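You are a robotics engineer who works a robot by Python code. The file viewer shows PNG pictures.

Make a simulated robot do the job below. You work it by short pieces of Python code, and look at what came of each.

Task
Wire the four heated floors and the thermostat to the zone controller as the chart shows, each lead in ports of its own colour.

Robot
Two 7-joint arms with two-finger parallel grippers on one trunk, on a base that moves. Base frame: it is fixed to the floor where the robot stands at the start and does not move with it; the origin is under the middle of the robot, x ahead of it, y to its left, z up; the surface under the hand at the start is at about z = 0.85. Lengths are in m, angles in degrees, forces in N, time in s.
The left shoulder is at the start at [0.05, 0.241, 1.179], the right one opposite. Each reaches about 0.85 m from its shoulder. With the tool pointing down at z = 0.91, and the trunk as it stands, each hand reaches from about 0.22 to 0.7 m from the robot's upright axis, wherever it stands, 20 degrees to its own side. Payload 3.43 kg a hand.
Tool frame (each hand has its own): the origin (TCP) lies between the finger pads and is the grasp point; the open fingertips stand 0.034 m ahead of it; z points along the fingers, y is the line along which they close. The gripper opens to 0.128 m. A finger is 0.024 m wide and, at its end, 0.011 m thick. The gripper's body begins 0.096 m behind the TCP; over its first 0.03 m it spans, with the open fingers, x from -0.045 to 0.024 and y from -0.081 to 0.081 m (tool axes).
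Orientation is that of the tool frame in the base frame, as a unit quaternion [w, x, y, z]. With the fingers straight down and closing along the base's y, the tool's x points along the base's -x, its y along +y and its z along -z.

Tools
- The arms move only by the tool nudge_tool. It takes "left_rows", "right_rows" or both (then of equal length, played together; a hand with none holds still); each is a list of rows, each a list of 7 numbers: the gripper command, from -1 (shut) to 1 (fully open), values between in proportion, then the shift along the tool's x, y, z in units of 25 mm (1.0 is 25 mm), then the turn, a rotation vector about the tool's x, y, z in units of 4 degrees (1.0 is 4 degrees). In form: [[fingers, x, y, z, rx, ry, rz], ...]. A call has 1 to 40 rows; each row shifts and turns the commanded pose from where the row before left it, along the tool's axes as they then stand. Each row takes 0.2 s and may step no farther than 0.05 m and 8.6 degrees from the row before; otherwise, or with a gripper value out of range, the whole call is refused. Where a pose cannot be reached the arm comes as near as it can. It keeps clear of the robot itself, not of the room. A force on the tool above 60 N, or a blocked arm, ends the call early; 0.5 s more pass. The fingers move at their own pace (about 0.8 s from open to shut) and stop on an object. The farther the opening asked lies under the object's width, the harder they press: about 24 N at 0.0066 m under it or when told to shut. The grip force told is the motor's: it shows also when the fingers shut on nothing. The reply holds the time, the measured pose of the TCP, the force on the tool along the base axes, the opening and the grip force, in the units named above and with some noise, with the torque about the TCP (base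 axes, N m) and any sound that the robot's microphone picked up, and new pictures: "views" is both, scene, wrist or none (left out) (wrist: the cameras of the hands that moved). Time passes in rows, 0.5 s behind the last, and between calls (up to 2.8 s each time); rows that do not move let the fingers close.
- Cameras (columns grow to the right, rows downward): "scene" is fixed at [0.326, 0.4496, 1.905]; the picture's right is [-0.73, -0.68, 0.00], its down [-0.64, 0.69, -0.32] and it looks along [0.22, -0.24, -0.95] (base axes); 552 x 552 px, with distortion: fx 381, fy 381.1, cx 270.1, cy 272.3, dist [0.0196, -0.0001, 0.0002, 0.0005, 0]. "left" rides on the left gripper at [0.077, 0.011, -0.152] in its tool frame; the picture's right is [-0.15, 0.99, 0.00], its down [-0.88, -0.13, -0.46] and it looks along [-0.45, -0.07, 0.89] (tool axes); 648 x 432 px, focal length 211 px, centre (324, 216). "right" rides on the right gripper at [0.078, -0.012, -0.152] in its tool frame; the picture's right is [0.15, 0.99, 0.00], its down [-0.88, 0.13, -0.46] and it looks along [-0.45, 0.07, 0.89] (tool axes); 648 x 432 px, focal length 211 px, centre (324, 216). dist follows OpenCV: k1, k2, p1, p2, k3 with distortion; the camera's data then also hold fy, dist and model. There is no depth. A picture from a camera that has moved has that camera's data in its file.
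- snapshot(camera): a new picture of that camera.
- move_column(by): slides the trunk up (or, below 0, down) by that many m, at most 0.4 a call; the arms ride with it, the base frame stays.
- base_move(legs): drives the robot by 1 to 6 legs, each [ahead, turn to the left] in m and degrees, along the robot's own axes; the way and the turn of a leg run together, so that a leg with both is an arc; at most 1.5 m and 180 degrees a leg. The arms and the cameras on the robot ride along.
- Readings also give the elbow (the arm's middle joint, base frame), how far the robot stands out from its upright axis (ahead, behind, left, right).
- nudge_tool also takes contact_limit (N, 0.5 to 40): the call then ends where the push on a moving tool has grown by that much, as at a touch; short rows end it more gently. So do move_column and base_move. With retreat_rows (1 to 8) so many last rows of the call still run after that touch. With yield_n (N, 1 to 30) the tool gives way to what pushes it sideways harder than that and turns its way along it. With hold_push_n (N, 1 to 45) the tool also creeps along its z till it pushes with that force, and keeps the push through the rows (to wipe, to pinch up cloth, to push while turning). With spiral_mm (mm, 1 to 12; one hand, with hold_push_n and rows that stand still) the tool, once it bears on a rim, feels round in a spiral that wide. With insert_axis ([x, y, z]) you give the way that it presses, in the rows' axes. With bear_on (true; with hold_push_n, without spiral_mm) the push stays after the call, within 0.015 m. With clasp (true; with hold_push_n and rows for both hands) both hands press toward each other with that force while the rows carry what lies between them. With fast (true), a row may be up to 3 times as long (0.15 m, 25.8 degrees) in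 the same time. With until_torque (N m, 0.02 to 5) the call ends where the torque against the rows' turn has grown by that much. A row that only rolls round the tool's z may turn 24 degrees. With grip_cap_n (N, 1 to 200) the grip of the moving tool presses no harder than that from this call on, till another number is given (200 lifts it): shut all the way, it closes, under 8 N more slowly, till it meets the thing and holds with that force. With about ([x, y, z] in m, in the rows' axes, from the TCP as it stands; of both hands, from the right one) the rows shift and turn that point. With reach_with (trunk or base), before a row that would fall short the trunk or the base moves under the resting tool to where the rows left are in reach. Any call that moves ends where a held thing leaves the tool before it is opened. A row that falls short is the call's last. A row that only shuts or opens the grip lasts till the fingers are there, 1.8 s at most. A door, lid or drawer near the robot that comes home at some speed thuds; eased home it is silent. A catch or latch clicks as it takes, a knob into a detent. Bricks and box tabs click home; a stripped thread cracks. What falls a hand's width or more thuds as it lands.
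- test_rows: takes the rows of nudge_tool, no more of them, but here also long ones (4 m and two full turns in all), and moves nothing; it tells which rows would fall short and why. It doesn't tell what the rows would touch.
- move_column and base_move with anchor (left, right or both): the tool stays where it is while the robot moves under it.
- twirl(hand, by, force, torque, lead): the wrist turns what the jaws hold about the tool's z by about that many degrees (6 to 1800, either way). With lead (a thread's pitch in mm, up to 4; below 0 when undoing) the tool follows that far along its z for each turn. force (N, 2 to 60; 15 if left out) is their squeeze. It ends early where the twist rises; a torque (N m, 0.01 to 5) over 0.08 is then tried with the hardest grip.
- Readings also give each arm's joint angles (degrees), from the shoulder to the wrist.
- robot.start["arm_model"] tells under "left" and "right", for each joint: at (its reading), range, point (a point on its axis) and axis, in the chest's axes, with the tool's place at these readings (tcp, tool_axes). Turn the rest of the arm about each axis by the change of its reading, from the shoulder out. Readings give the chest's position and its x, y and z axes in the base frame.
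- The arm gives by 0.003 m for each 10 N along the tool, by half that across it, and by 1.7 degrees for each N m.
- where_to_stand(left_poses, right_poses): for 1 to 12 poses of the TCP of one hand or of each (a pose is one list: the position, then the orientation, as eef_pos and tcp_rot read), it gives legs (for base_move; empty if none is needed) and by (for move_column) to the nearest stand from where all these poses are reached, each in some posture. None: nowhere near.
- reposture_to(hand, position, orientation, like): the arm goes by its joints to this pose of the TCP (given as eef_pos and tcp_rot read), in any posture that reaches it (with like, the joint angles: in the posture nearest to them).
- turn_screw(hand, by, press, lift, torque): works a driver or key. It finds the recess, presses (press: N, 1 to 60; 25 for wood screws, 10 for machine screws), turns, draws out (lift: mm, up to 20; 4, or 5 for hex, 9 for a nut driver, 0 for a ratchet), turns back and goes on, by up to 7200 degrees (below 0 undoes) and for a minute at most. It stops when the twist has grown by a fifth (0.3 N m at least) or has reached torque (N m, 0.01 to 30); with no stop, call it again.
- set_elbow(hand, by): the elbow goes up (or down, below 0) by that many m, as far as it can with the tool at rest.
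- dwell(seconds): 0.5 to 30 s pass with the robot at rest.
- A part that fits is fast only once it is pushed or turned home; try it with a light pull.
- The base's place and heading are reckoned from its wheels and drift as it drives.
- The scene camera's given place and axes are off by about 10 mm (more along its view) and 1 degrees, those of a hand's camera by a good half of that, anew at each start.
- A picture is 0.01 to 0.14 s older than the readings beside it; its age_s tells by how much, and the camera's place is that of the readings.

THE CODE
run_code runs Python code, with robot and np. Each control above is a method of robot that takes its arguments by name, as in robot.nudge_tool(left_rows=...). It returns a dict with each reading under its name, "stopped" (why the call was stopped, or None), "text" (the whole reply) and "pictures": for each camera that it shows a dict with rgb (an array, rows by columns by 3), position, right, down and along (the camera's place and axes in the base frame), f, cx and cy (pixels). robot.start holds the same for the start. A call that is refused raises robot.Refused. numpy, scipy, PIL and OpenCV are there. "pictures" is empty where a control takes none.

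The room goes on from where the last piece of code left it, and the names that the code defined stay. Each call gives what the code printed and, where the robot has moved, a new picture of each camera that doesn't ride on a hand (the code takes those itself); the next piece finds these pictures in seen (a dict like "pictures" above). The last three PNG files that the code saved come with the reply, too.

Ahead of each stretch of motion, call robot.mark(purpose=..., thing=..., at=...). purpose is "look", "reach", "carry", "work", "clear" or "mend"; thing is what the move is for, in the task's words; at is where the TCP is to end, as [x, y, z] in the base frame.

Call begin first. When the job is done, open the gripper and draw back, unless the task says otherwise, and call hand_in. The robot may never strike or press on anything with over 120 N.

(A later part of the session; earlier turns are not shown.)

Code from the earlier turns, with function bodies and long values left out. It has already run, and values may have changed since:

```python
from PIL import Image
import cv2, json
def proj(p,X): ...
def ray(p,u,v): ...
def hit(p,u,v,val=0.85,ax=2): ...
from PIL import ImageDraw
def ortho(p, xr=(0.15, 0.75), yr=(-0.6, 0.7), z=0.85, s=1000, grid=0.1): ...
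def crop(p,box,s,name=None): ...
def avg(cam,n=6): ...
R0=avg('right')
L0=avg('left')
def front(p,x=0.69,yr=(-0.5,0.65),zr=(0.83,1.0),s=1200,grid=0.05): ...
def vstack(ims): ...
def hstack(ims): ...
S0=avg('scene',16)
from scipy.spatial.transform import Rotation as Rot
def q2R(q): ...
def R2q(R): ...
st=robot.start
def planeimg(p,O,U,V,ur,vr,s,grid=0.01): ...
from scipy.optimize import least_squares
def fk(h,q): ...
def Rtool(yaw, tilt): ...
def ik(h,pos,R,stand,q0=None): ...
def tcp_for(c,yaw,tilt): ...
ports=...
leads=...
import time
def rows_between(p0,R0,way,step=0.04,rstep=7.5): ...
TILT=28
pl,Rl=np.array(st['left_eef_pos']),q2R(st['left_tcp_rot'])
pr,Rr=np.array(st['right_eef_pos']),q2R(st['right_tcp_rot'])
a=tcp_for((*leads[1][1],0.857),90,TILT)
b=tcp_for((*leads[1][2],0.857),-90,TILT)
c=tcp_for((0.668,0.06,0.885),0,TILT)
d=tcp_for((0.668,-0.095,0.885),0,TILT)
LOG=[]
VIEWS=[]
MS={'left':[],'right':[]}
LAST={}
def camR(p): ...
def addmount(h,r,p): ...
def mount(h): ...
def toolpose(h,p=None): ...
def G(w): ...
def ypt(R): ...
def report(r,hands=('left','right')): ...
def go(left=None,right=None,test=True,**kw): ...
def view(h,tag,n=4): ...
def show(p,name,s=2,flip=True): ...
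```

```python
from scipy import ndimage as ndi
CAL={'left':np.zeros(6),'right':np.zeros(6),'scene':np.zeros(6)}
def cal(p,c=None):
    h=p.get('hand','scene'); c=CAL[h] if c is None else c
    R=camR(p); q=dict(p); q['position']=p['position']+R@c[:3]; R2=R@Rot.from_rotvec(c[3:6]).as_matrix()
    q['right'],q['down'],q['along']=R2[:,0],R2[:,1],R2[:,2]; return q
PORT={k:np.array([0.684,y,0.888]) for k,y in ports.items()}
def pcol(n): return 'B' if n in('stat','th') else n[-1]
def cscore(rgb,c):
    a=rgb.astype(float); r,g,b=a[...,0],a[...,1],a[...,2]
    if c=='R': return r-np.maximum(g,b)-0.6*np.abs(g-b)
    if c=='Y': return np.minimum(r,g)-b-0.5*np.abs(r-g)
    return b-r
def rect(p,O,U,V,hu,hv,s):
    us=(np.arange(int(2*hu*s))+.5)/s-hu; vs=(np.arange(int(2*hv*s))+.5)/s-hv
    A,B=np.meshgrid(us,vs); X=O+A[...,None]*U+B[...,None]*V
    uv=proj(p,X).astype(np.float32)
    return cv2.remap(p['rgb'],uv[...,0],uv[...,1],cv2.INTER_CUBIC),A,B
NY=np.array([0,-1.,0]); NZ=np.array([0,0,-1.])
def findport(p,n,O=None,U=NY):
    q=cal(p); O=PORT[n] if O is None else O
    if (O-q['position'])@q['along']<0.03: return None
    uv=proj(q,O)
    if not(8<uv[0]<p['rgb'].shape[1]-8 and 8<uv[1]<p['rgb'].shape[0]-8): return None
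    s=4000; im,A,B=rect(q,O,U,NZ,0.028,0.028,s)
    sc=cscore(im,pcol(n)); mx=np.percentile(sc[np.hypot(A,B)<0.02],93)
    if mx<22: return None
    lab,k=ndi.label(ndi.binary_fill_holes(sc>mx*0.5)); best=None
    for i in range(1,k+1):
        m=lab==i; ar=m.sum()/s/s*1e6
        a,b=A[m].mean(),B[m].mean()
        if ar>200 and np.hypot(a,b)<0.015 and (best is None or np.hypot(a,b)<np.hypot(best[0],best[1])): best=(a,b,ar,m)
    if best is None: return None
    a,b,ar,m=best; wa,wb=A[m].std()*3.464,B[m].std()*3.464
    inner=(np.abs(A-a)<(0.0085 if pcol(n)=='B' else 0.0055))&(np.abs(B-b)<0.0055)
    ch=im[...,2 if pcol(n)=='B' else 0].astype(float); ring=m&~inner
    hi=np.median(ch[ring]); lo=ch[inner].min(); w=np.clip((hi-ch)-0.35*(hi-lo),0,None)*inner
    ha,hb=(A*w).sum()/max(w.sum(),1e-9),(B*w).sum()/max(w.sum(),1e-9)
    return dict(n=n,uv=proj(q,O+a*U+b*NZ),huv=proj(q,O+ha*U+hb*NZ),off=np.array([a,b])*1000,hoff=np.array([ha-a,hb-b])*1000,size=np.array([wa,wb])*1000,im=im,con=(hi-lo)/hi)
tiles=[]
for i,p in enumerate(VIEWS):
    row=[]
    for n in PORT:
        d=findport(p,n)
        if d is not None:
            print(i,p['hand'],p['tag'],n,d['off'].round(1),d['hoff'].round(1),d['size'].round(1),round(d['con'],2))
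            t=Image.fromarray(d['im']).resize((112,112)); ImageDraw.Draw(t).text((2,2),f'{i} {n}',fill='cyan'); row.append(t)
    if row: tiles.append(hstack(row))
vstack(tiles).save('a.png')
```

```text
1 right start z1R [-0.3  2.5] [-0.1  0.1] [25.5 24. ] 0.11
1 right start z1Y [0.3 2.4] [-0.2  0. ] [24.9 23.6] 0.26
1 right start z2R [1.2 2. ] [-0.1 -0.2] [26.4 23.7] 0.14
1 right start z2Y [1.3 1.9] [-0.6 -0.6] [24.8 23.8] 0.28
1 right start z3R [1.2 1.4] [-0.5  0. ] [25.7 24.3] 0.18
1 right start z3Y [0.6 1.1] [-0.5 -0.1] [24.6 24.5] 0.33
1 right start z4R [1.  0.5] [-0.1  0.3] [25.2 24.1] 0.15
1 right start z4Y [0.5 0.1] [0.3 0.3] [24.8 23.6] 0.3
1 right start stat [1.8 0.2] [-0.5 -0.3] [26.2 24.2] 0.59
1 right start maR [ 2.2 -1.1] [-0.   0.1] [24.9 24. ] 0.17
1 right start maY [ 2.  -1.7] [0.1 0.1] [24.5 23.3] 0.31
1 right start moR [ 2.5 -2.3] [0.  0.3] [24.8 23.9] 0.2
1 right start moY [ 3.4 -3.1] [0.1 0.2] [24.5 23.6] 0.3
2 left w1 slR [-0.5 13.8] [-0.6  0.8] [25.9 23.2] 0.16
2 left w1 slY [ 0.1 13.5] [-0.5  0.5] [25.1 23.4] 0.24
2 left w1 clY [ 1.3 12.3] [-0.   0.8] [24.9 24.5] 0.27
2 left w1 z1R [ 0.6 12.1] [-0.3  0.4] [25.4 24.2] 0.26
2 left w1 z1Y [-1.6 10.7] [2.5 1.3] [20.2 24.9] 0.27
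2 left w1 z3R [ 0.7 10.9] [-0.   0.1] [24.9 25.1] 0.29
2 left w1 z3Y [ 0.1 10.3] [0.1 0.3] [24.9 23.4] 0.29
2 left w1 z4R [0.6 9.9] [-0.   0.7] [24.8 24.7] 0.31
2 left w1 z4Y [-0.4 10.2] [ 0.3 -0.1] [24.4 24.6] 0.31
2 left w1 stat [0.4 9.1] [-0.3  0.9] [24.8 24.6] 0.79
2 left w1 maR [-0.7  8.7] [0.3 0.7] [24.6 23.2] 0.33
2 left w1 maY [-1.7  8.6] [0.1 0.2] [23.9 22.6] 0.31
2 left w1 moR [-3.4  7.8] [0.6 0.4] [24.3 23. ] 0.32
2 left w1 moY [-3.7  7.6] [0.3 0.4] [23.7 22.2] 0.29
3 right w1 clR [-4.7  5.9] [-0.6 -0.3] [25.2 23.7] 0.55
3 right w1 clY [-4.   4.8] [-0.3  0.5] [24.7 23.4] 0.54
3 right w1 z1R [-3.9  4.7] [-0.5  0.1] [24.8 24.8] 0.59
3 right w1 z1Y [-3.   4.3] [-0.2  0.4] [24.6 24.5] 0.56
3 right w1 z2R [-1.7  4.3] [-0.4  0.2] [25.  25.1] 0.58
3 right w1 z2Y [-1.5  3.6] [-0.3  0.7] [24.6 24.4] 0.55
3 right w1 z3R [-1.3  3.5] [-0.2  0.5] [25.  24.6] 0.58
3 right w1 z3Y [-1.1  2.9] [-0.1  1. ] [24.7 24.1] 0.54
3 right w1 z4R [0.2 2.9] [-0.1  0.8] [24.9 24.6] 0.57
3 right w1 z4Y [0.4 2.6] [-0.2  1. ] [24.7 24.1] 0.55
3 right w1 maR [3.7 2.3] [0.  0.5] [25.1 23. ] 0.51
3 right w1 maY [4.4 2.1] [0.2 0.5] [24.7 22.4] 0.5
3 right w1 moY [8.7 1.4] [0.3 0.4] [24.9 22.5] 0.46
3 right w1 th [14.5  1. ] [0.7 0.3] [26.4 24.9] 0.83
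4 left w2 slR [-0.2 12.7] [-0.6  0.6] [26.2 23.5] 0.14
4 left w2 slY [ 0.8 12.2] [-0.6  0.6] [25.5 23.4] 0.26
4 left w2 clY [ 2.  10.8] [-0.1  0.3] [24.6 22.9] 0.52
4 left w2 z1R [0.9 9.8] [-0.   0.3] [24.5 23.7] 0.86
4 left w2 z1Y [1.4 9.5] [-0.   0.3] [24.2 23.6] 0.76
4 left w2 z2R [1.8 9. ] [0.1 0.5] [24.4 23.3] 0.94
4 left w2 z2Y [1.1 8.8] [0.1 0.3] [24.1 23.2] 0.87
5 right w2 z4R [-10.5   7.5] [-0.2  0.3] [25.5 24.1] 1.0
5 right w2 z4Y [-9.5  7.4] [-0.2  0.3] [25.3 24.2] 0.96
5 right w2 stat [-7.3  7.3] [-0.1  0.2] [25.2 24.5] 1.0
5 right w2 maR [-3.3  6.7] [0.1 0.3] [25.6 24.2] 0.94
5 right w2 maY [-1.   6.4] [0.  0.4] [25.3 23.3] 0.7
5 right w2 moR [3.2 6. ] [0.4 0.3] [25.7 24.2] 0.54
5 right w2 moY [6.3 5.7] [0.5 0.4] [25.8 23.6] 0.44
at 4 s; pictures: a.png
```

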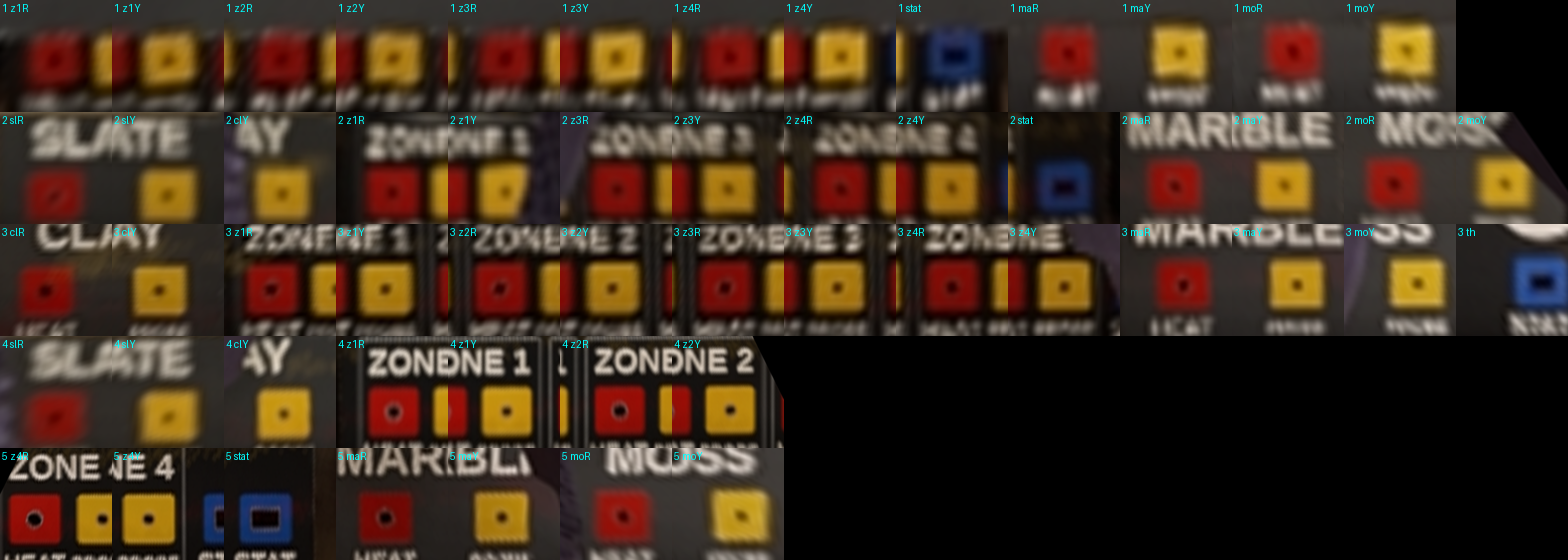

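```python
from scipy.spatial import ConvexHull
import itertools
DIM={'R':np.array([0.028,0.017,0.014]),'Y':np.array([0.028,0.017,0.014]),'B':np.array([0.028,0.017,0.012])}
RAD=0.0012; ZT=0.85
_c=np.array(list(itertools.product([-1,1],repeat=3)),float)
_s=np.array([[1,0,0],[0,1,0],[0,0,1],[.707,.707,0],[.707,0,.707],[0,.707,.707],[.577,.577,.577]])
def boxpts(dim): return (_c[:,None,:]*((dim/2-RAD)[None,None,:]+RAD*_s[None])).reshape(-1,3)
def Rz(y): return Rot.from_euler('z',y,degrees=True).as_matrix()
def hull(q,c,R,dim):
    uv=proj(q,c+boxpts(dim)@R.T); H=ConvexHull(uv); return uv[H.vertices],H.equations
def sdist(eq,pts): return (pts@eq[:,:2].T+eq[:,2]).max(1)
def samp(img,pts):
    return np.stack([ndi.map_coordinates(img[...,k].astype(float),[pts[...,1],pts[...,0]],order=1,mode='nearest') for k in range(3)],-1)
def chroma(a,c): return cscore(a,c)/(a.max(-1)+12)
THR={'R':0.42,'Y':0.42,'B':0.25}
def edges(q,c,R,dim,col,srch=2.5,extra=None):
    V,eq=hull(q,c,R,dim); img=q['rgb']
    pin=proj(q,c+np.array([[x,y,z] for x in(dim[0]/2,dim[0]/2+0.013) for y in(-1,1) for z in(-1,1)])*[1,0.0065 if col=='B' else 0.003,0.003]@R.T)
    rel=proj(q,c+np.array([[x,y,z] for x in(-dim[0]/2,-dim[0]/2-0.03) for y in(-1,1) for z in(-1,1)])*[1,0.0045,0.0045]@R.T)
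    ex=[ConvexHull(pin).equations,ConvexHull(rel).equations]
    out=[]; Vc=np.vstack([V,V[:1]]); seg=np.linalg.norm(np.diff(Vc,axis=0),axis=1); cs=np.r_[0,np.cumsum(seg)]
    for s_ in np.arange(0,cs[-1],1.0):
        i=min(np.searchsorted(cs,s_,'right')-1,len(seg)-1); d=(Vc[i+1]-Vc[i])/seg[i]; x=Vc[i]+d*(s_-cs[i]); n=np.array([d[1],-d[0]])
        if (x-V.mean(0))@n<0: n=-n
        if not(4<x[0]<img.shape[1]-4 and 4<x[1]<img.shape[0]-4): continue
        if min(sdist(e,x[None])[0] for e in ex)<1.0: continue
        ts=np.arange(-srch-2,srch+2.01,0.25); pr=samp(img,x+ts[:,None]*n); ch=chroma(pr,col)
        k=[j for j in range(8,len(ts)-9) if ch[j]>=THR[col]>ch[j+1]]
        if not k: continue
        j=min(k,key=lambda j:abs(ts[j])); 
        ci,co=pr[j-7:j-4].mean(0),pr[j+6:j+9].mean(0)
        if chroma(ci,col)<THR[col]+0.05 or chroma(co,col)>THR[col]-0.05: continue
        if co[2]>co[1]+4 and col!='B': continue   # a finger
        a=(cscore(pr,col)-cscore(co,col))/(cscore(ci,col)-cscore(co,col)+1e-9)
        kk=[m for m in range(j-6,j+7) if a[m]>=.5>a[m+1]]
        if not kk: continue
        m=kk[-1]; out.append(x+n*(ts[m]+0.25*(a[m]-.5)/(a[m]-a[m+1])))
    return np.array(out).reshape(-1,2)
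def blobinit(q,c,yaw,col,rad=0.018):
    s=2000; U=Rz(yaw)[:,0]; V=Rz(yaw)[:,1]
    im,A,B=rect(q,c,U,V,0.045,0.045,s); m=(chroma(im.astype(float),col)>THR[col]).astype(float)
    k=ndi.uniform_filter(m,(int(0.019*s),int(0.029*s))); k=ndi.gaussian_filter(k,6)*(np.hypot(A,B)<rad)
    i=np.unravel_index(k.argmax(),k.shape); return c+A[i]*U+B[i]*V,k.max()
def fitplug(p,c,yaw,col,init=True,rad=0.018):
    q=cal(p); c=np.array(c,float); dim=DIM[col]
    if (c-q['position'])@q['along']<0.08: return None
    uv=proj(q,c)
    if not(15<uv[0]<q['rgb'].shape[1]-15 and 15<uv[1]<q['rgb'].shape[0]-15): return None
    if init:
        c,k=blobinit(q,c,yaw,col,rad)
        if k<0.55: return None
    x=np.array([c[0]*1000,c[1]*1000,yaw])
    for it,srch in enumerate((3.5,2.5,1.5)):
        E=edges(q,np.r_[x[:2]/1000,c[2]],Rz(x[2]),dim,col,srch)
        if len(E)<12: return None
        f=lambda x:np.r_[sdist(hull(q,np.r_[x[:2]/1000,c[2]],Rz(x[2]),dim)[1],E),(x[2]-yaw)/10]
        s=least_squares(f,x,loss='soft_l1',f_scale=0.4,diff_step=None,x_scale=1.0); x=s.x
    V,_=hull(q,np.r_[x[:2]/1000,c[2]],Rz(x[2]),dim); per=np.linalg.norm(V-np.roll(V,1,0),axis=1).sum()
    return dict(c=np.r_[x[:2]/1000,c[2]],yaw=x[2],E=E,rms=np.sqrt(np.mean(s.fun**2)),cov=len(E)/per,V=V)
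def tile(p,d,label='',s=6,hw=22):
    m=d['V'].mean(0); hw=max(hw,int(np.abs(d['V']-m).max()+8)); s=264/(2*hw); x0,y0=int(m[0]-hw),int(m[1]-hw)
    im=Image.fromarray(p['rgb']).crop((x0,y0,x0+2*hw,y0+2*hw)).resize((264,264),Image.BICUBIC); D=ImageDraw.Draw(im)
    T=lambda a:((a[0]-x0+.5)*s,(a[1]-y0+.5)*s)
    D.polygon([T(a) for a in d['V']],outline='cyan')
    for e in d['E']: u,v=T(e); D.ellipse((u-1,v-1,u+1,v+1),fill='lime')
    im=im.rotate(180); ImageDraw.Draw(im).text((2,2),label,fill='white'); return im
def grid_(ts,n=6): return vstack([hstack(ts[i:i+n]) for i in range(0,len(ts),n)])
PLUG={}
for k,(col,a,b) in leads.items():
    PLUG[f'{k}L']=dict(col=col,xy=np.array(a)+[0.003,0],yaw=90.); PLUG[f'{k}R']=dict(col=col,xy=np.array(b)+[0.003,0],yaw=-90.)
def pc(n): return np.r_[PLUG[n]['xy'],ZT+DIM[PLUG[n]['col']][2]/2]
POBS=[];GOBS=[];ts=[]
for i,p in enumerate(VIEWS):
    for n,P_ in PLUG.items():
        d=fitplug(p,pc(n),P_['yaw'],P_['col'],rad=0.022)
        if d is not None and d['cov']>0.45:
            print(i,n,((d['c']-pc(n))*1000).round(1),round(d['yaw'],1),round(d['rms'],2),round(d['cov'],2)); GOBS.append((i,n,d)); ts.append(tile(p,d,f'{i} {n}'))
grid_(ts[-36:]).save('a.png')
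```

```text
0 6L [-11.5  -3.8   0. ] 89.5 0.22 0.63
0 7R [-8.8 22.5  0. ] -87.7 0.59 0.54
0 8L [-9.3 -5.   0. ] 93.0 0.21 0.69
0 8R [-7.5 13.5  0. ] -89.8 0.34 0.66
0 9L [-8.1 -1.2  0. ] 91.1 0.28 0.59
0 9R [-7.1 11.2  0. ] -90.5 0.21 0.55
1 1R [0.6 0.6 0. ] -92.6 0.25 0.66
1 4L [-3.5 -3.3  0. ] 89.0 0.21 0.61
1 4R [-2.4  1.7  0. ] -87.8 0.22 0.67
1 6L [-3.4 -4.3  0. ] 89.6 0.25 0.65
1 6R [-1.8  0.9  0. ] -90.3 0.19 0.68
1 8L [-2.9 -4.6  0. ] 92.6 0.19 0.67
1 8R [-2.2 -1.3  0. ] -89.9 0.26 0.7
1 9L [-2.7 -0.5  0. ] 91.0 0.21 0.6
1 9R [-2.8 -3.7  0. ] -89.7 0.16 0.59
2 1L [-9.7 -8.2  0. ] 86.3 0.29 0.6
2 1R [-9.6 17.8  0. ] -83.7 0.46 0.67
2 4L [-10.5 -10.8   0. ] 85.2 0.52 0.68
2 6L [ -8.7 -11.2   0. ] 84.6 0.52 0.71
3 1R [-5.1 -1.   0. ] -90.2 0.23 0.48
3 4R [-7.6  0.5  0. ] -89.3 0.29 0.72
3 5R [-7.7 -1.   0. ] -88.0 0.56 0.46
3 6R [-7.4  0.6  0. ] -92.4 0.29 0.74
4 1L [ -4.7 -10.8   0. ] 87.9 0.24 0.67
4 4L [ -2.5 -14.2   0. ] 90.4 0.48 0.66
4 6L [ -0.4 -15.1   0. ] 90.0 0.55 0.65
4 8L [  4.4 -14.3   0. ] 96.3 0.75 0.52
5 1R [-8.4  7.4  0. ] -91.0 0.33 0.69
5 4R [-10.3   7.8   0. ] -90.3 0.28 0.79
at 4 s; pictures: a.png
```

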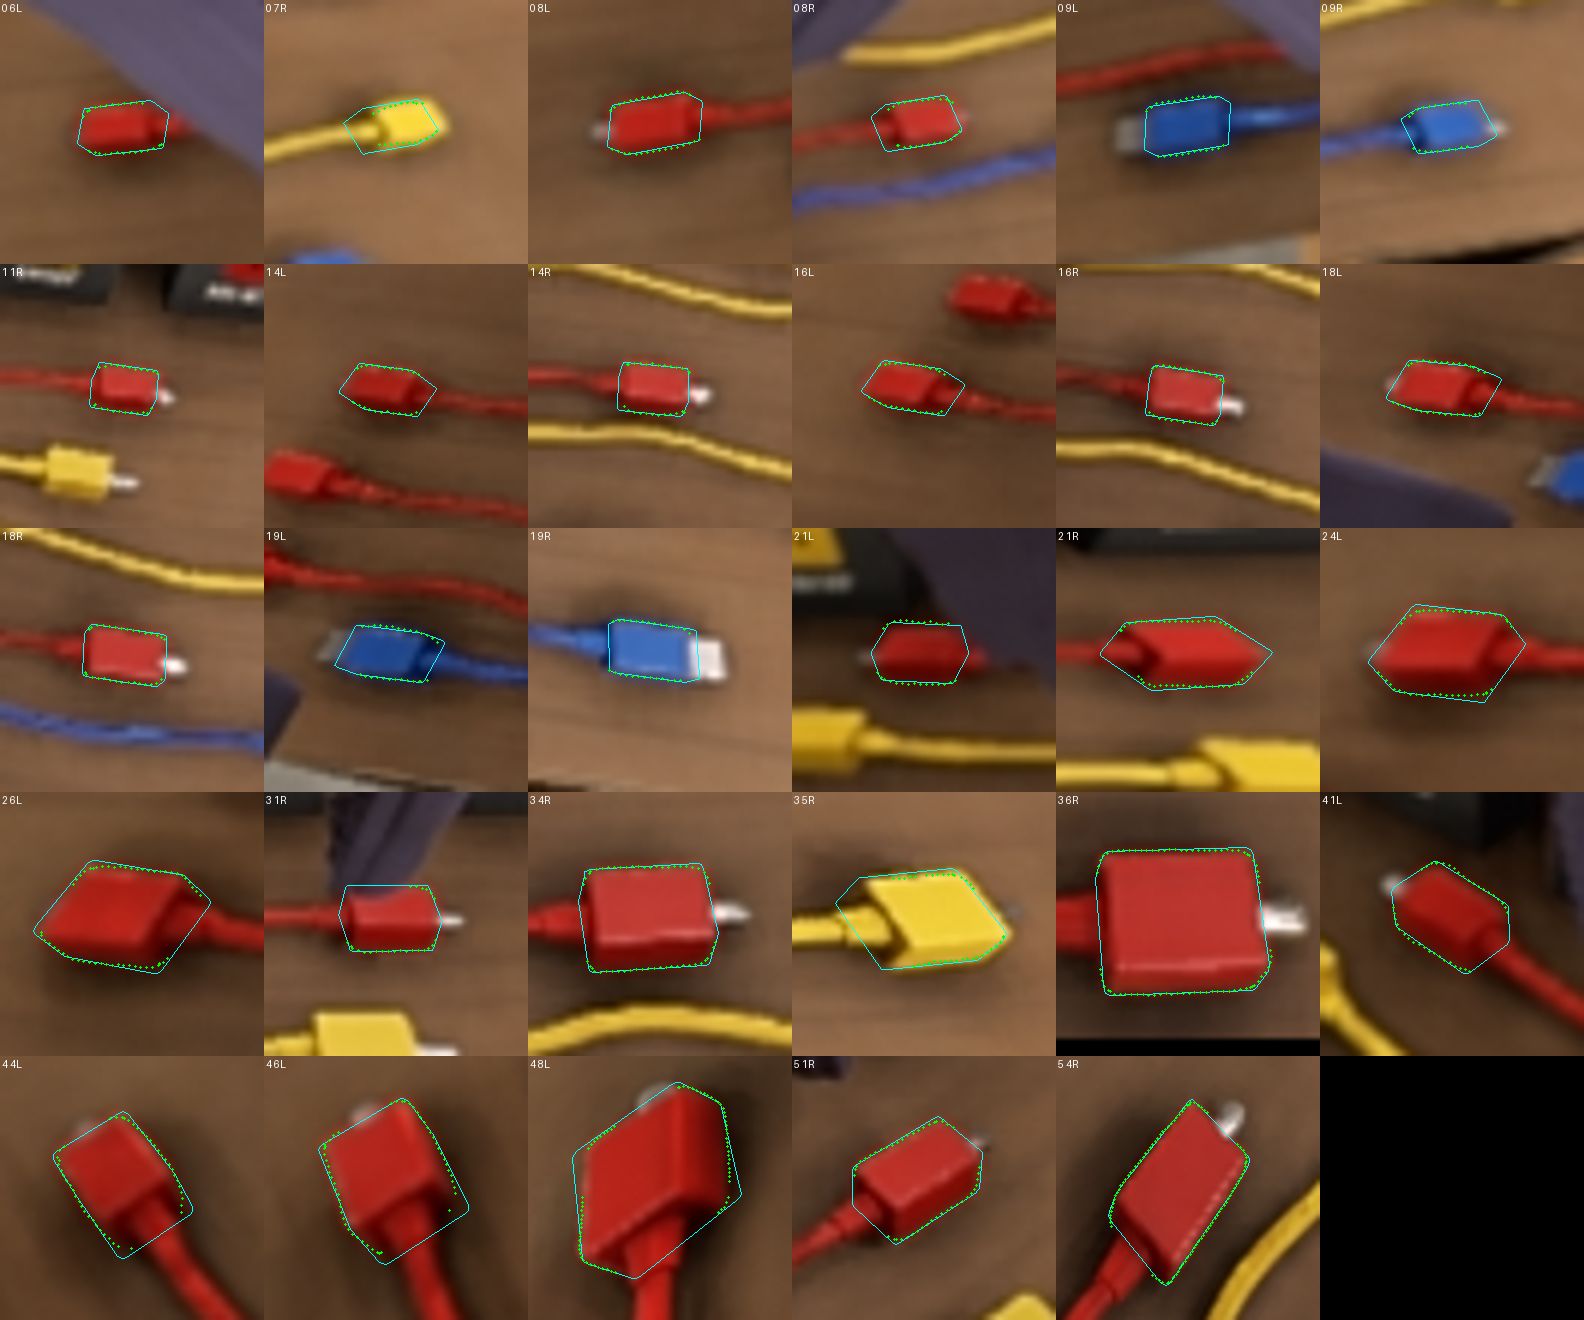

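```python
def cscore(rgb,c):
    a=np.asarray(rgb,float); r,g,b=a[...,0],a[...,1],a[...,2]
    if c=='R': return r-g
    if c=='Y': return g-b
    return b-r
THR={'R':0.47,'Y':0.36,'B':0.2}
def chroma(a,c):
    a=np.asarray(a,float); return cscore(a,c)/(a.max(-1)+12)
S0['hand']='scene'; S0['tag']='start'
BAD={(2,'z1Y')}
def collect(views,plugs,rad=0.022):
    PO=[];GO=[]
    for i in views:
        p=VIEWS[i]
        for n in PORT:
            d=findport(p,n)
            if d is None or (i,n) in BAD: continue
            if np.abs(d['size']-24.4).max()<2.4 and np.abs(d['hoff']).max()<1.3: PO.append((i,n,d))
        for n in plugs:
            P_=PLUG[n]; d=fitplug(p,pc(n),P_['yaw'],P_['col'],rad=rad)
            if d is not None and d['cov']>0.5 and d['rms']<0.8: GO.append((i,n,d))
    return PO,GO
# fast residual for plug outlines: fix the supporting corner pairs, then it is smooth
def solve(PO,GO,extra=None,nextra=0,x_extra=None,verbose=True):
    global ZT
    pn=list(PORT); gn=sorted({g[1] for g in GO})
    x0=np.r_[CAL['left']*1000,CAL['right']*1000,ZT*1000,DIM['R']*1000,DIM['Y']*1000,DIM['B']*1000,np.concatenate([PORT[n]*1000 for n in pn]),np.concatenate([np.r_[PLUG[n]['xy']*1000,PLUG[n]['yaw']] for n in gn])]
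    nb=len(x0)
    if nextra: x0=np.r_[x0,x_extra]
    def un(x):
        C={'left':x[0:6]/1000,'right':x[6:12]/1000}; D={'R':x[13:16]/1000,'Y':x[16:19]/1000,'B':x[19:22]/1000}
        Pp={n:x[22+3*i:25+3*i]/1000 for i,n in enumerate(pn)}; o=22+3*len(pn)
        Gg={n:x[o+3*i:o+3+3*i] for i,n in enumerate(gn)}; return C,x[12]/1000,D,Pp,Gg
    sup=[]
    def setup(x):
        C,zt,D,Pp,Gg=un(x); sup.clear()
        for i,n,d in GO:
            q=cal(VIEWS[i],C[VIEWS[i]['hand']]); dim=D[PLUG[n]['col']]; g=Gg[n]
            uv=proj(q,np.r_[g[:2]/1000,zt+dim[2]/2]+boxpts(dim)@Rz(g[2]).T); H=ConvexHull(uv)
            k=(d['E']@H.equations[:,:2].T+H.equations[:,2]).argmax(1); sup.append((H.simplices[k],H.equations[k,:2]))
    def f(x,parts=False):
        C,zt,D,Pp,Gg=un(x); Q={i:cal(VIEWS[i],C[VIEWS[i]['hand']]) for i in {o[0] for o in PO+GO}}
        r1=[(proj(Q[i],Pp[n])-(d['huv'] if d['con']>0.45 else 0.5*(d['huv']+d['uv'])))/(0.2 if d['con']>0.45 else 0.3) for i,n,d in PO]
        r2=[]; BP={c:boxpts(D[c]) for c in D}; W={n:np.r_[g[:2]/1000,zt+D[PLUG[n]['col']][2]/2]+BP[PLUG[n]['col']]@Rz(g[2]).T for n,g in Gg.items()}
        for (i,n,d),(sx,nr) in zip(GO,sup):
            uv=proj(Q[i],W[n]); a,b=uv[sx[:,0]],uv[sx[:,1]]; e=b-a; t=np.clip(((d['E']-a)*e).sum(1)/((e*e).sum(1)+1e-9),0,1)
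            r2.append(((d['E']-a-t[:,None]*e)*nr).sum(1)/(0.3*np.sqrt(len(a)/5)))
        P3=np.array([Pp[n] for n in pn])*1000; r3=[x[0:3]/6,x[3:6]/10,x[6:9]/6,x[9:12]/10,(x[13:22]-np.array([28,17,13]*3))/3,(P3[:,2]-P3[:,2].mean())/0.25]
        for grp in ([0,1],[2,3],[13,14],[15,16]): r3.append([(P3[grp[0],0]-P3[grp[1],0])/0.7])
        yy=P3[4:13,1]-P3[4:13,1].mean(); xx=P3[4:13,0]-P3[4:13,0].mean(); r3.append((xx-yy*(xx@yy)/(yy@yy))/0.1); r3.append((P3[:,0]-P3[:,0].mean())/4)
        r3.append([(Gg[n][2]-(90 if n[1]=='L' else -90))/5 for n in gn])
        r4=extra(C,x[nb:],zt) if extra else np.zeros(0)
        if parts: return r1,r2,r4
        return np.r_[np.concatenate(r1),np.concatenate(r2),np.concatenate(r3),r4]
    x=x0
    for it in range(2):
        setup(x); s=least_squares(f,x,loss='soft_l1',f_scale=1.5,max_nfev=12); x=s.x
    C,ZT,D,Pp,Gg=un(x); CAL.update(C); DIM.update(D); PORT.update(Pp)
    for n,g in Gg.items(): PLUG[n]['xy']=g[:2]/1000; PLUG[n]['yaw']=g[2]
    sd=np.sqrt(np.diag(np.linalg.pinv(s.jac.T@s.jac))); r1,r2,r4=f(x,True)
    if verbose:
        print('cal L',x[:6].round(1),'sd',sd[:6].round(1)); print('cal R',x[6:12].round(1),'sd',sd[6:12].round(1))
        print('ZT',round(ZT,4),round(sd[12],2),'dims',x[13:22].round(1),'port rms',np.sqrt(np.mean(np.concatenate(r1)**2)).round(2),'plug rms px',np.sqrt(np.mean(np.concatenate([r*0.3*np.sqrt(len(r)/5) for r in r2])**2)).round(2))
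        print({n:(PORT[n]*1000).round(1).tolist() for n in pn})
        print({n:Gg[n].round(1).tolist() for n in gn})
        if extra: print('extra',x[nb:].round(2),np.round(r4,1))
    return x[nb:]
t0=time.time()
PO,GO=collect(range(len(VIEWS)),PLUG); print(len(PO),len(GO)); solve(PO,GO); print(time.time()-t0)
PO,GO=collect(range(len(VIEWS)),PLUG,0.008); print(len(PO),len(GO)); solve(PO,GO); print(time.time()-t0)
grid_([tile(VIEWS[i],d,f'{i} {n}') for i,n,d in GO][-30:]).save('a.png')
```

```text
54 46
cal L [ 3.9  8.7 -2.3 -0.1 -3.4  3.1] sd [0.6 0.6 0.4 0.9 0.7 0.5]
cal R [ 5.5  2.1  7.2 -0.7  4.4  2.1] sd [0.5 0.6 0.4 0.7 0.9 0.5]
ZT 0.8504 0.77 dims [26.4 17.  13.9 26.8 18.2 13.5 25.1 16.8 15.4] port rms 1.58 plug rms px 0.58
{'slR': [679.2, 552.6, 889.3], 'slY': [679.3, 502.5, 889.3], 'clR': [682.5, 416.5, 888.7], 'clY': [681.3, 362.7, 889.0], 'z1R': [681.6, 275.5, 888.9], 'z1Y': [681.6, 243.4, 889.0], 'z2R': [681.6, 205.2, 889.1], 'z2Y': [681.6, 173.2, 889.2], 'z3R': [681.6, 134.0, 889.3], 'z3Y': [681.6, 101.8, 889.3], 'z4R': [681.6, 65.2, 889.4], 'z4Y': [681.6, 33.0, 889.4], 'stat': [681.6, -5.1, 889.5], 'maR': [682.4, -88.9, 889.3], 'maY': [682.6, -139.4, 889.3], 'moR': [682.9, -229.8, 889.3], 'moY': [683.3, -280.5, 889.3], 'th': [684.5, -395.0, 889.1]}
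{'1L': [650.6, 455.5, 90.8], '1R': [627.6, -179.5, -89.7], '2L': [607.9, 475.6, 91.3], '2R': [577.0, -158.6, -91.0], '3L': [537.9, 354.2, 91.6], '3R': [546.8, -282.8, -89.1], '4L': [484.8, 523.0, 90.7], '4R': [490.2, -111.2, -89.5], '5L': [445.7, 317.8, 93.3], '5R': [472.1, -318.2, -87.8], '6L': [436.2, 533.0, 86.8], '6R': [406.9, -100.6, -92.4], '7L': [366.9, 338.4, 95.0], '7R': [382.1, -297.9, -91.7], '8L': [336.4, 495.4, 91.2], '8R': [339.5, -137.9, -87.8], '9L': [310.8, 411.4, 91.0], '9R': [315.9, -224.2, -90.6]}
22.783855438232422
54 46
cal L [ 3.3  7.5 -1.9 -1.3 -3.3  3.4] sd [0.6 0.7 0.4 0.9 0.8 0.5]
cal R [ 5.5  1.3  7.9 -0.7  3.7  2.2] sd [0.5 0.6 0.4 0.7 0.9 0.5]
ZT 0.8486 0.75 dims [27.1 17.  14.  26.9 17.8 14.9 26.5 16.9 15. ] port rms 1.49 plug rms px 0.37
{'slR': [679.7, 552.5, 888.3], 'slY': [679.8, 502.3, 888.3], 'clR': [681.2, 412.1, 888.3], 'clY': [681.2, 362.0, 888.1], 'z1R': [681.6, 275.0, 888.0], 'z1Y': [681.6, 242.9, 888.0], 'z2R': [681.6, 204.8, 888.1], 'z2Y': [681.6, 172.8, 888.2], 'z3R': [681.5, 133.5, 888.3], 'z3Y': [681.5, 101.3, 888.4], 'z4R': [681.5, 64.9, 888.4], 'z4Y': [681.5, 32.7, 888.5], 'stat': [681.4, -5.4, 888.5], 'maR': [682.2, -89.3, 888.3], 'maY': [682.4, -139.8, 888.3], 'moR': [682.8, -230.3, 888.3], 'moY': [683.3, -281.1, 888.2], 'th': [683.8, -394.9, 888.3]}
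{'1L': [650.7, 455.4, 91.7], '1R': [627.9, -179.8, -89.7], '2L': [607.9, 475.3, 89.5], '2R': [576.8, -158.5, -91.9], '3L': [538.0, 354.0, 91.3], '3R': [546.7, -283.2, -89.3], '4L': [485.1, 522.5, 91.2], '4R': [490.3, -111.4, -89.8], '5L': [445.7, 317.7, 92.6], '5R': [471.9, -317.9, -88.0], '6L': [436.3, 532.8, 86.9], '6R': [407.0, -100.8, -92.5], '7L': [367.0, 338.2, 93.8], '7R': [381.6, -297.7, -93.2], '8L': [336.4, 495.4, 91.0], '8R': [339.3, -137.4, -90.2], '9L': [310.8, 410.5, 91.0], '9R': [315.6, -224.6, -91.0]}
38.5413031578064
at 4 s; pictures: a.png
```

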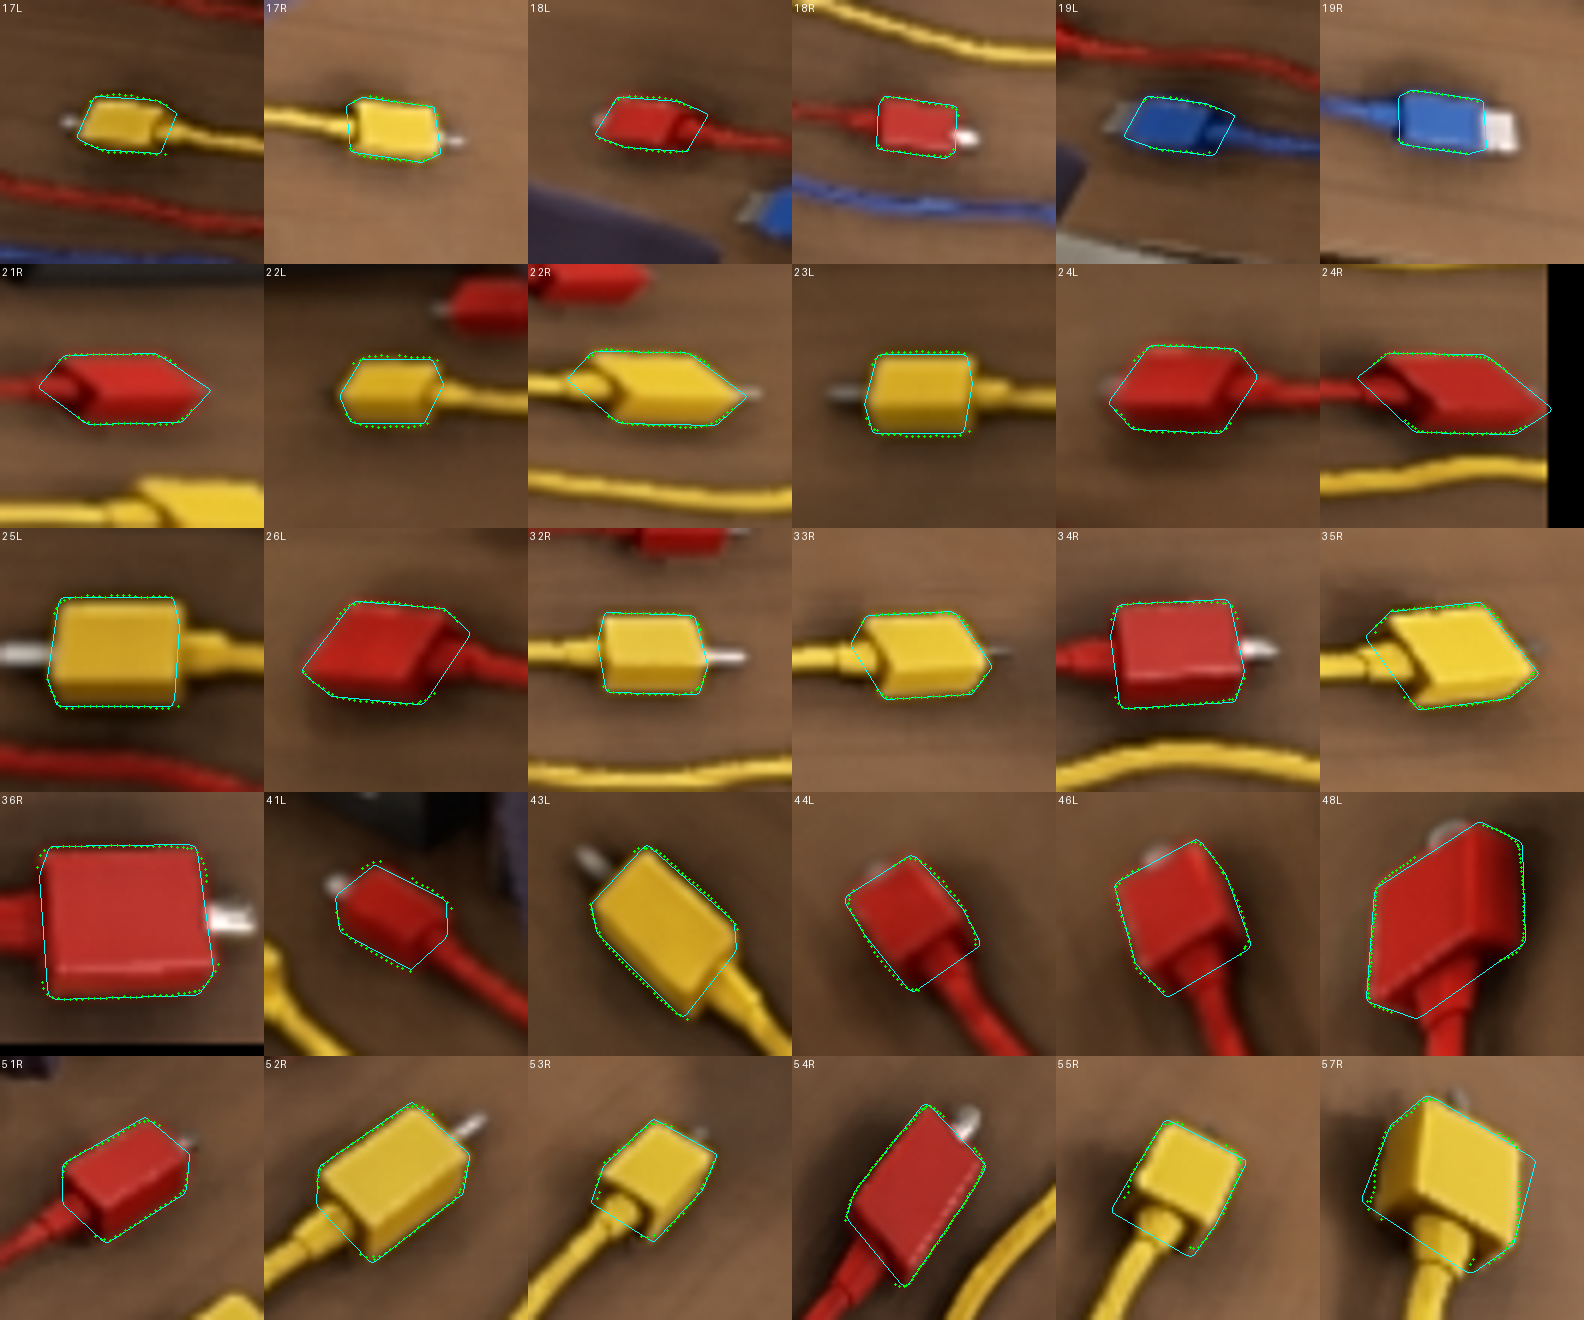

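```python
for h in MS: print(h,np.array([m[0] for m in MS[h]])*1000,[Rot.from_matrix(mount(h)[1].T@m[1]).as_rotvec(degrees=True).round(2) for m in MS[h]])
BACK=0.0015; TIPH=0.0073
def grasp_pose(n,side=0.0,dz=0.0):
    P_=PLUG[n]; R=Rtool(P_['yaw'],TILT); F=Rz(P_['yaw'])
    tip=np.r_[P_['xy'],ZT+TIPH+dz]-BACK*F[:,0]+side*F[:,1]
    return tip-0.034*R[:,2],R
a=grasp_pose('1L',side=0.0015,dz=0.04); b=grasp_pose('1R',dz=0.04); print(a[0],b[0])
am=(np.array([0.625,0.42,0.955]),Rtool(82,TILT)); bm=(np.array([0.61,-0.157,0.955]),Rtool(-80,TILT))
go(left=[(*am,G(0.024),4),(*a,G(0.024),2)],right=[(*bm,G(0.028),4),(*b,G(0.028),2)])
show(view('left','h1'),'a.png'); show(view('right','h1'),'b.png')
```

```text
left [[  77.5802    9.5358 -153.2595]
 [  78.7186   10.4632 -152.249 ]
 [  77.3246   10.9528 -152.3152]] [array([-0.04,  0.09,  0.12]), array([ 0.01, -0.11, -0.08]), array([ 0.03,  0.02, -0.04])]
right [[  76.6774  -11.3534 -152.3   ]
 [  76.6301  -12.9332 -151.7751]
 [  76.3623  -10.7873 -151.594 ]] [array([ 0.  , -0.01, -0.03]), array([ 0.05, -0.07,  0.1 ]), array([-0.05,  0.08, -0.07])]
[0.6497 0.4379 0.9259] [ 0.6279 -0.1623  0.9259]
t 6.0 stopped: None chest [0.0004, -0.0004, 1.178]
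  >> left joints allow a turn about the tool's z of: [80.0, -260.0]
  >> right joints allow a turn about the tool's z of: [230.0, -110.0]
  left [0.6479 0.4365 0.925 ] [91.84 27.73  0.16] F [0.8, -0.8, 0.8] w 0.0237 g 0.0 q [86.4, 12.9, -95.1, 10.1, -112.6, 85.7, -88.9]
  right [ 0.6254 -0.1624  0.9273] [-89.7   28.05   0.01] F [-0.1, 0.4, 0.2] w 0.028 g 0.1 q [88.7, -7.9, -105.5, 21.6, -100.7, 96.8, -61.5]
at 6 s; pictures: scene, a.png, b.png
```

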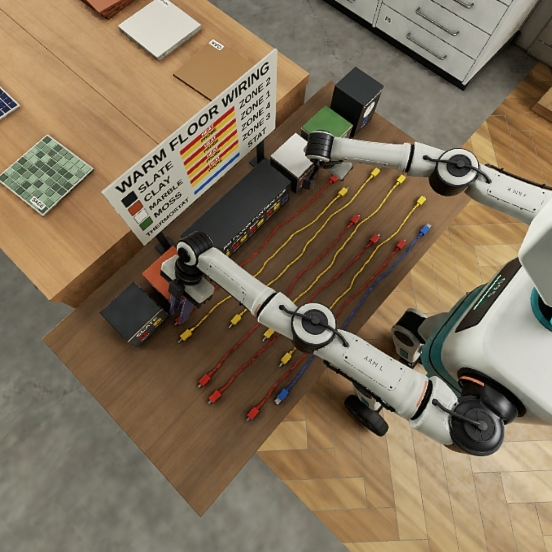

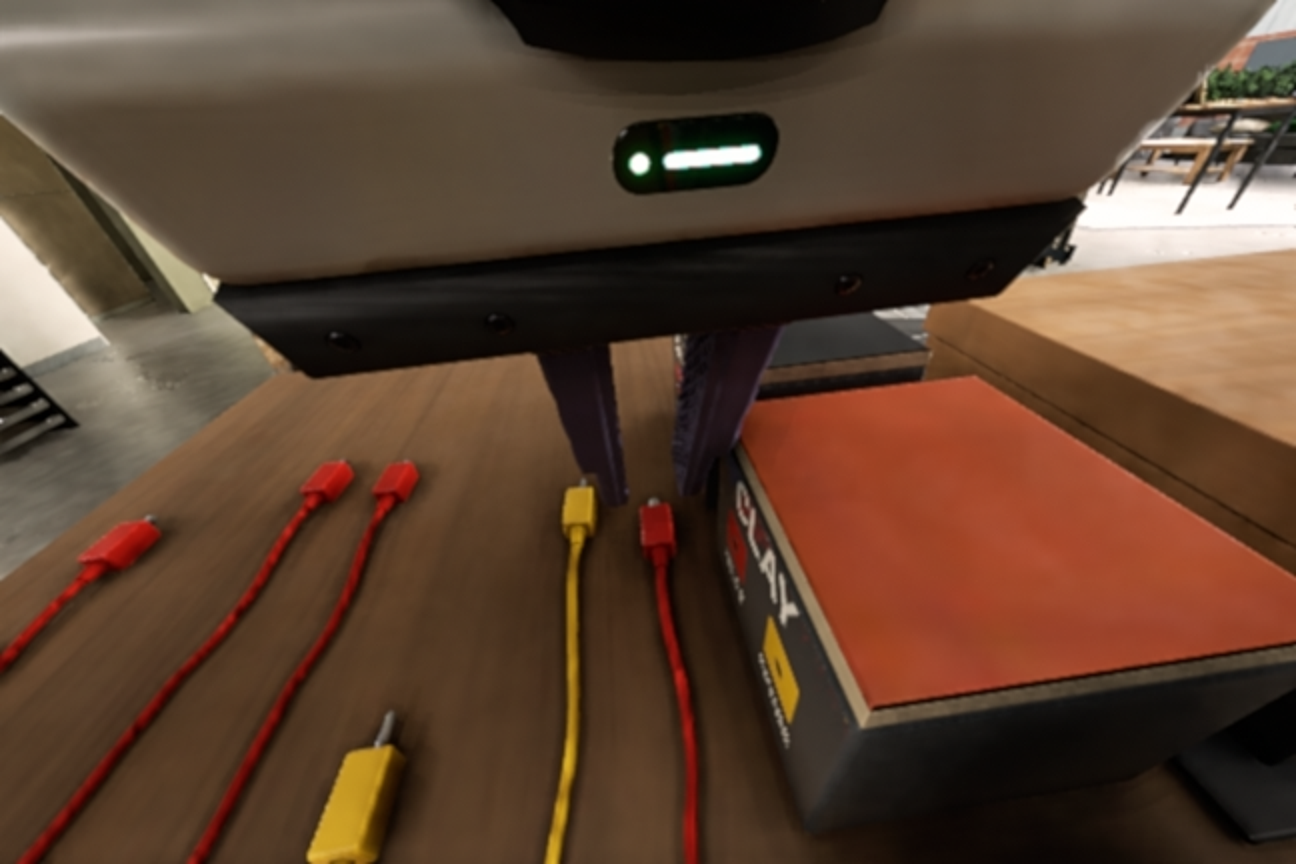

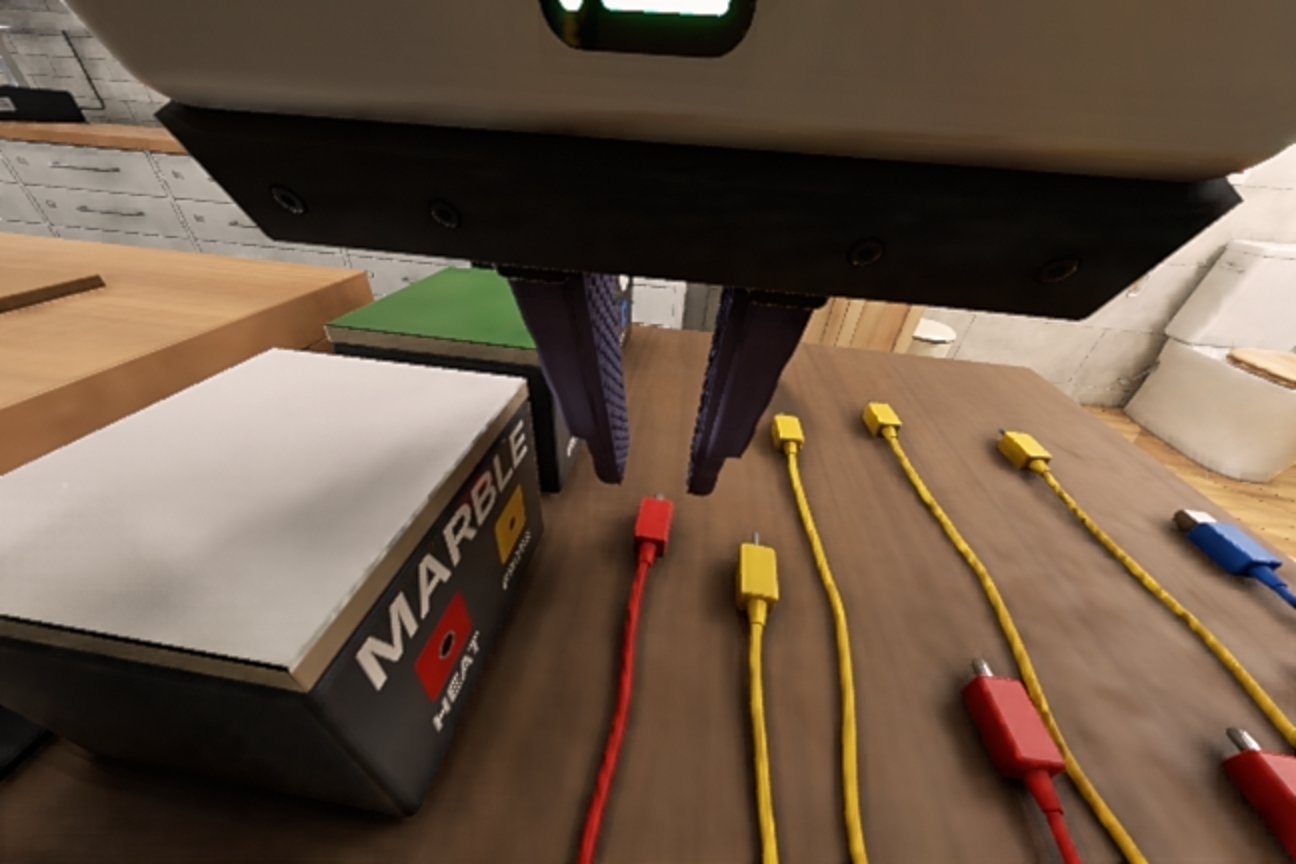

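```python
def T_(p,R): T=np.eye(4); T[:3,:3]=R; T[:3,3]=p; return T
tg={'left':[(np.array([0.45,0.27,1.05]),Rtool(12,TILT)),(np.array([0.565,0.365,0.985]),Rtool(52,TILT)),a],'right':[(np.array([0.48,-0.07,1.05]),Rtool(-12,TILT)),(np.array([0.56,-0.13,0.985]),Rtool(-52,TILT)),b]}
CH={}
for h in ('left','right'):
    vs=[p for p in VIEWS if p['hand']==h]; full=MS[h]; chain=[np.eye(4)]
    for k in range(3):
        MS[h]=full[:k+1]; chain.append(chain[-1]@np.linalg.inv(T_(*toolpose(h,vs[k])))@T_(*tg[h][k]))
    MS[h]=full
    rd=[T_(np.array(r[h+'_eef_pos']),q2R(r[h+'_tcp_rot'])) for r in [st]+LOG]; cm=[T_(*toolpose(h,p)) for p in vs]
    def f(x):
        T0=rd[0]@T_(x[:3]/1000,Rot.from_rotvec(x[3:]/1000).as_matrix()); o=[]
        for c,r1,r2 in zip(chain,rd,cm):
            for m in (r1,r2):
                T=T0@c; o.append(np.r_[(m[:3,3]-T[:3,3])*1000,Rot.from_matrix(m[:3,:3]@T[:3,:3].T).as_rotvec()*300])
        return np.concatenate(o)
    s=least_squares(f,np.zeros(6)); print(h); print((s.fun.reshape(-1,12)*np.array([1,1,1,.191,.191,.191]*2)).round(2))
    CH[h]=[rd[0]@T_(s.x[:3]/1000,Rot.from_rotvec(s.x[3:]/1000).as_matrix())@c for c in chain]
    print(CH[h][-1][:3,3])
def gam(p,box,s,g=0.55):
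    im=(255*(p['rgb']/255.)**g).astype(np.uint8); im=Image.fromarray(im).crop(box); im=im.resize((im.width*s,im.height*s),Image.BICUBIC); D=ImageDraw.Draw(im)
    for u in range(int(np.ceil(box[0]/10)*10),box[2],10):
        D.text(((u-box[0]+.5)*s-8,0),str(u),fill='cyan')
        for v in range(int(np.ceil(box[1]/10)*10),box[3],10):
            x,y=(u-box[0]+.5)*s,(v-box[1]+.5)*s; D.ellipse((x-1,y-1,x+1,y+1),fill='cyan')
    for v in range(int(np.ceil(box[1]/10)*10),box[3],10): D.text((0,(v-box[1]+.5)*s-5),str(v),fill='cyan')
    return im
vstack([gam(L0,(100,230,560,340),3),gam(R0,(20,260,580,390),3)]).save('a.png')
```

```text
left
[[ 0.08  0.   -0.4  -0.26 -0.03  0.03  0.36 -0.92  0.52 -0.11 -0.07 -0.  ]
 [ 0.62  0.63  0.05  0.18  0.08 -0.03 -0.12 -0.11 -0.61  0.06  0.11 -0.03]
 [ 0.31  0.48  0.32  0.2  -0.15 -0.21  0.27  0.93  0.35  0.15 -0.12 -0.13]
 [-0.15 -0.86  0.04 -0.18  0.03  0.13 -1.37 -0.16 -0.27 -0.11  0.01 -0.  ]]
[0.6492 0.4367 0.9253]
right
[[-0.42  0.47  0.01 -0.07 -0.06 -0.05 -0.31  0.64  0.29 -0.11 -0.05 -0.01]
 [ 0.51  0.97 -1.16  0.07 -0.01  0.03  0.37 -0.65 -1.41  0.09  0.05 -0.08]
 [ 0.41 -0.45 -0.05  0.12  0.05 -0.    1.59 -0.32 -0.11  0.08  0.06  0.11]
 [-1.28 -0.72  1.21  0.09  0.1   0.14 -0.87  0.07  1.21  0.03  0.02  0.12]]
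[ 0.6263 -0.1625  0.9261]
at 6 s; pictures: a.png
```

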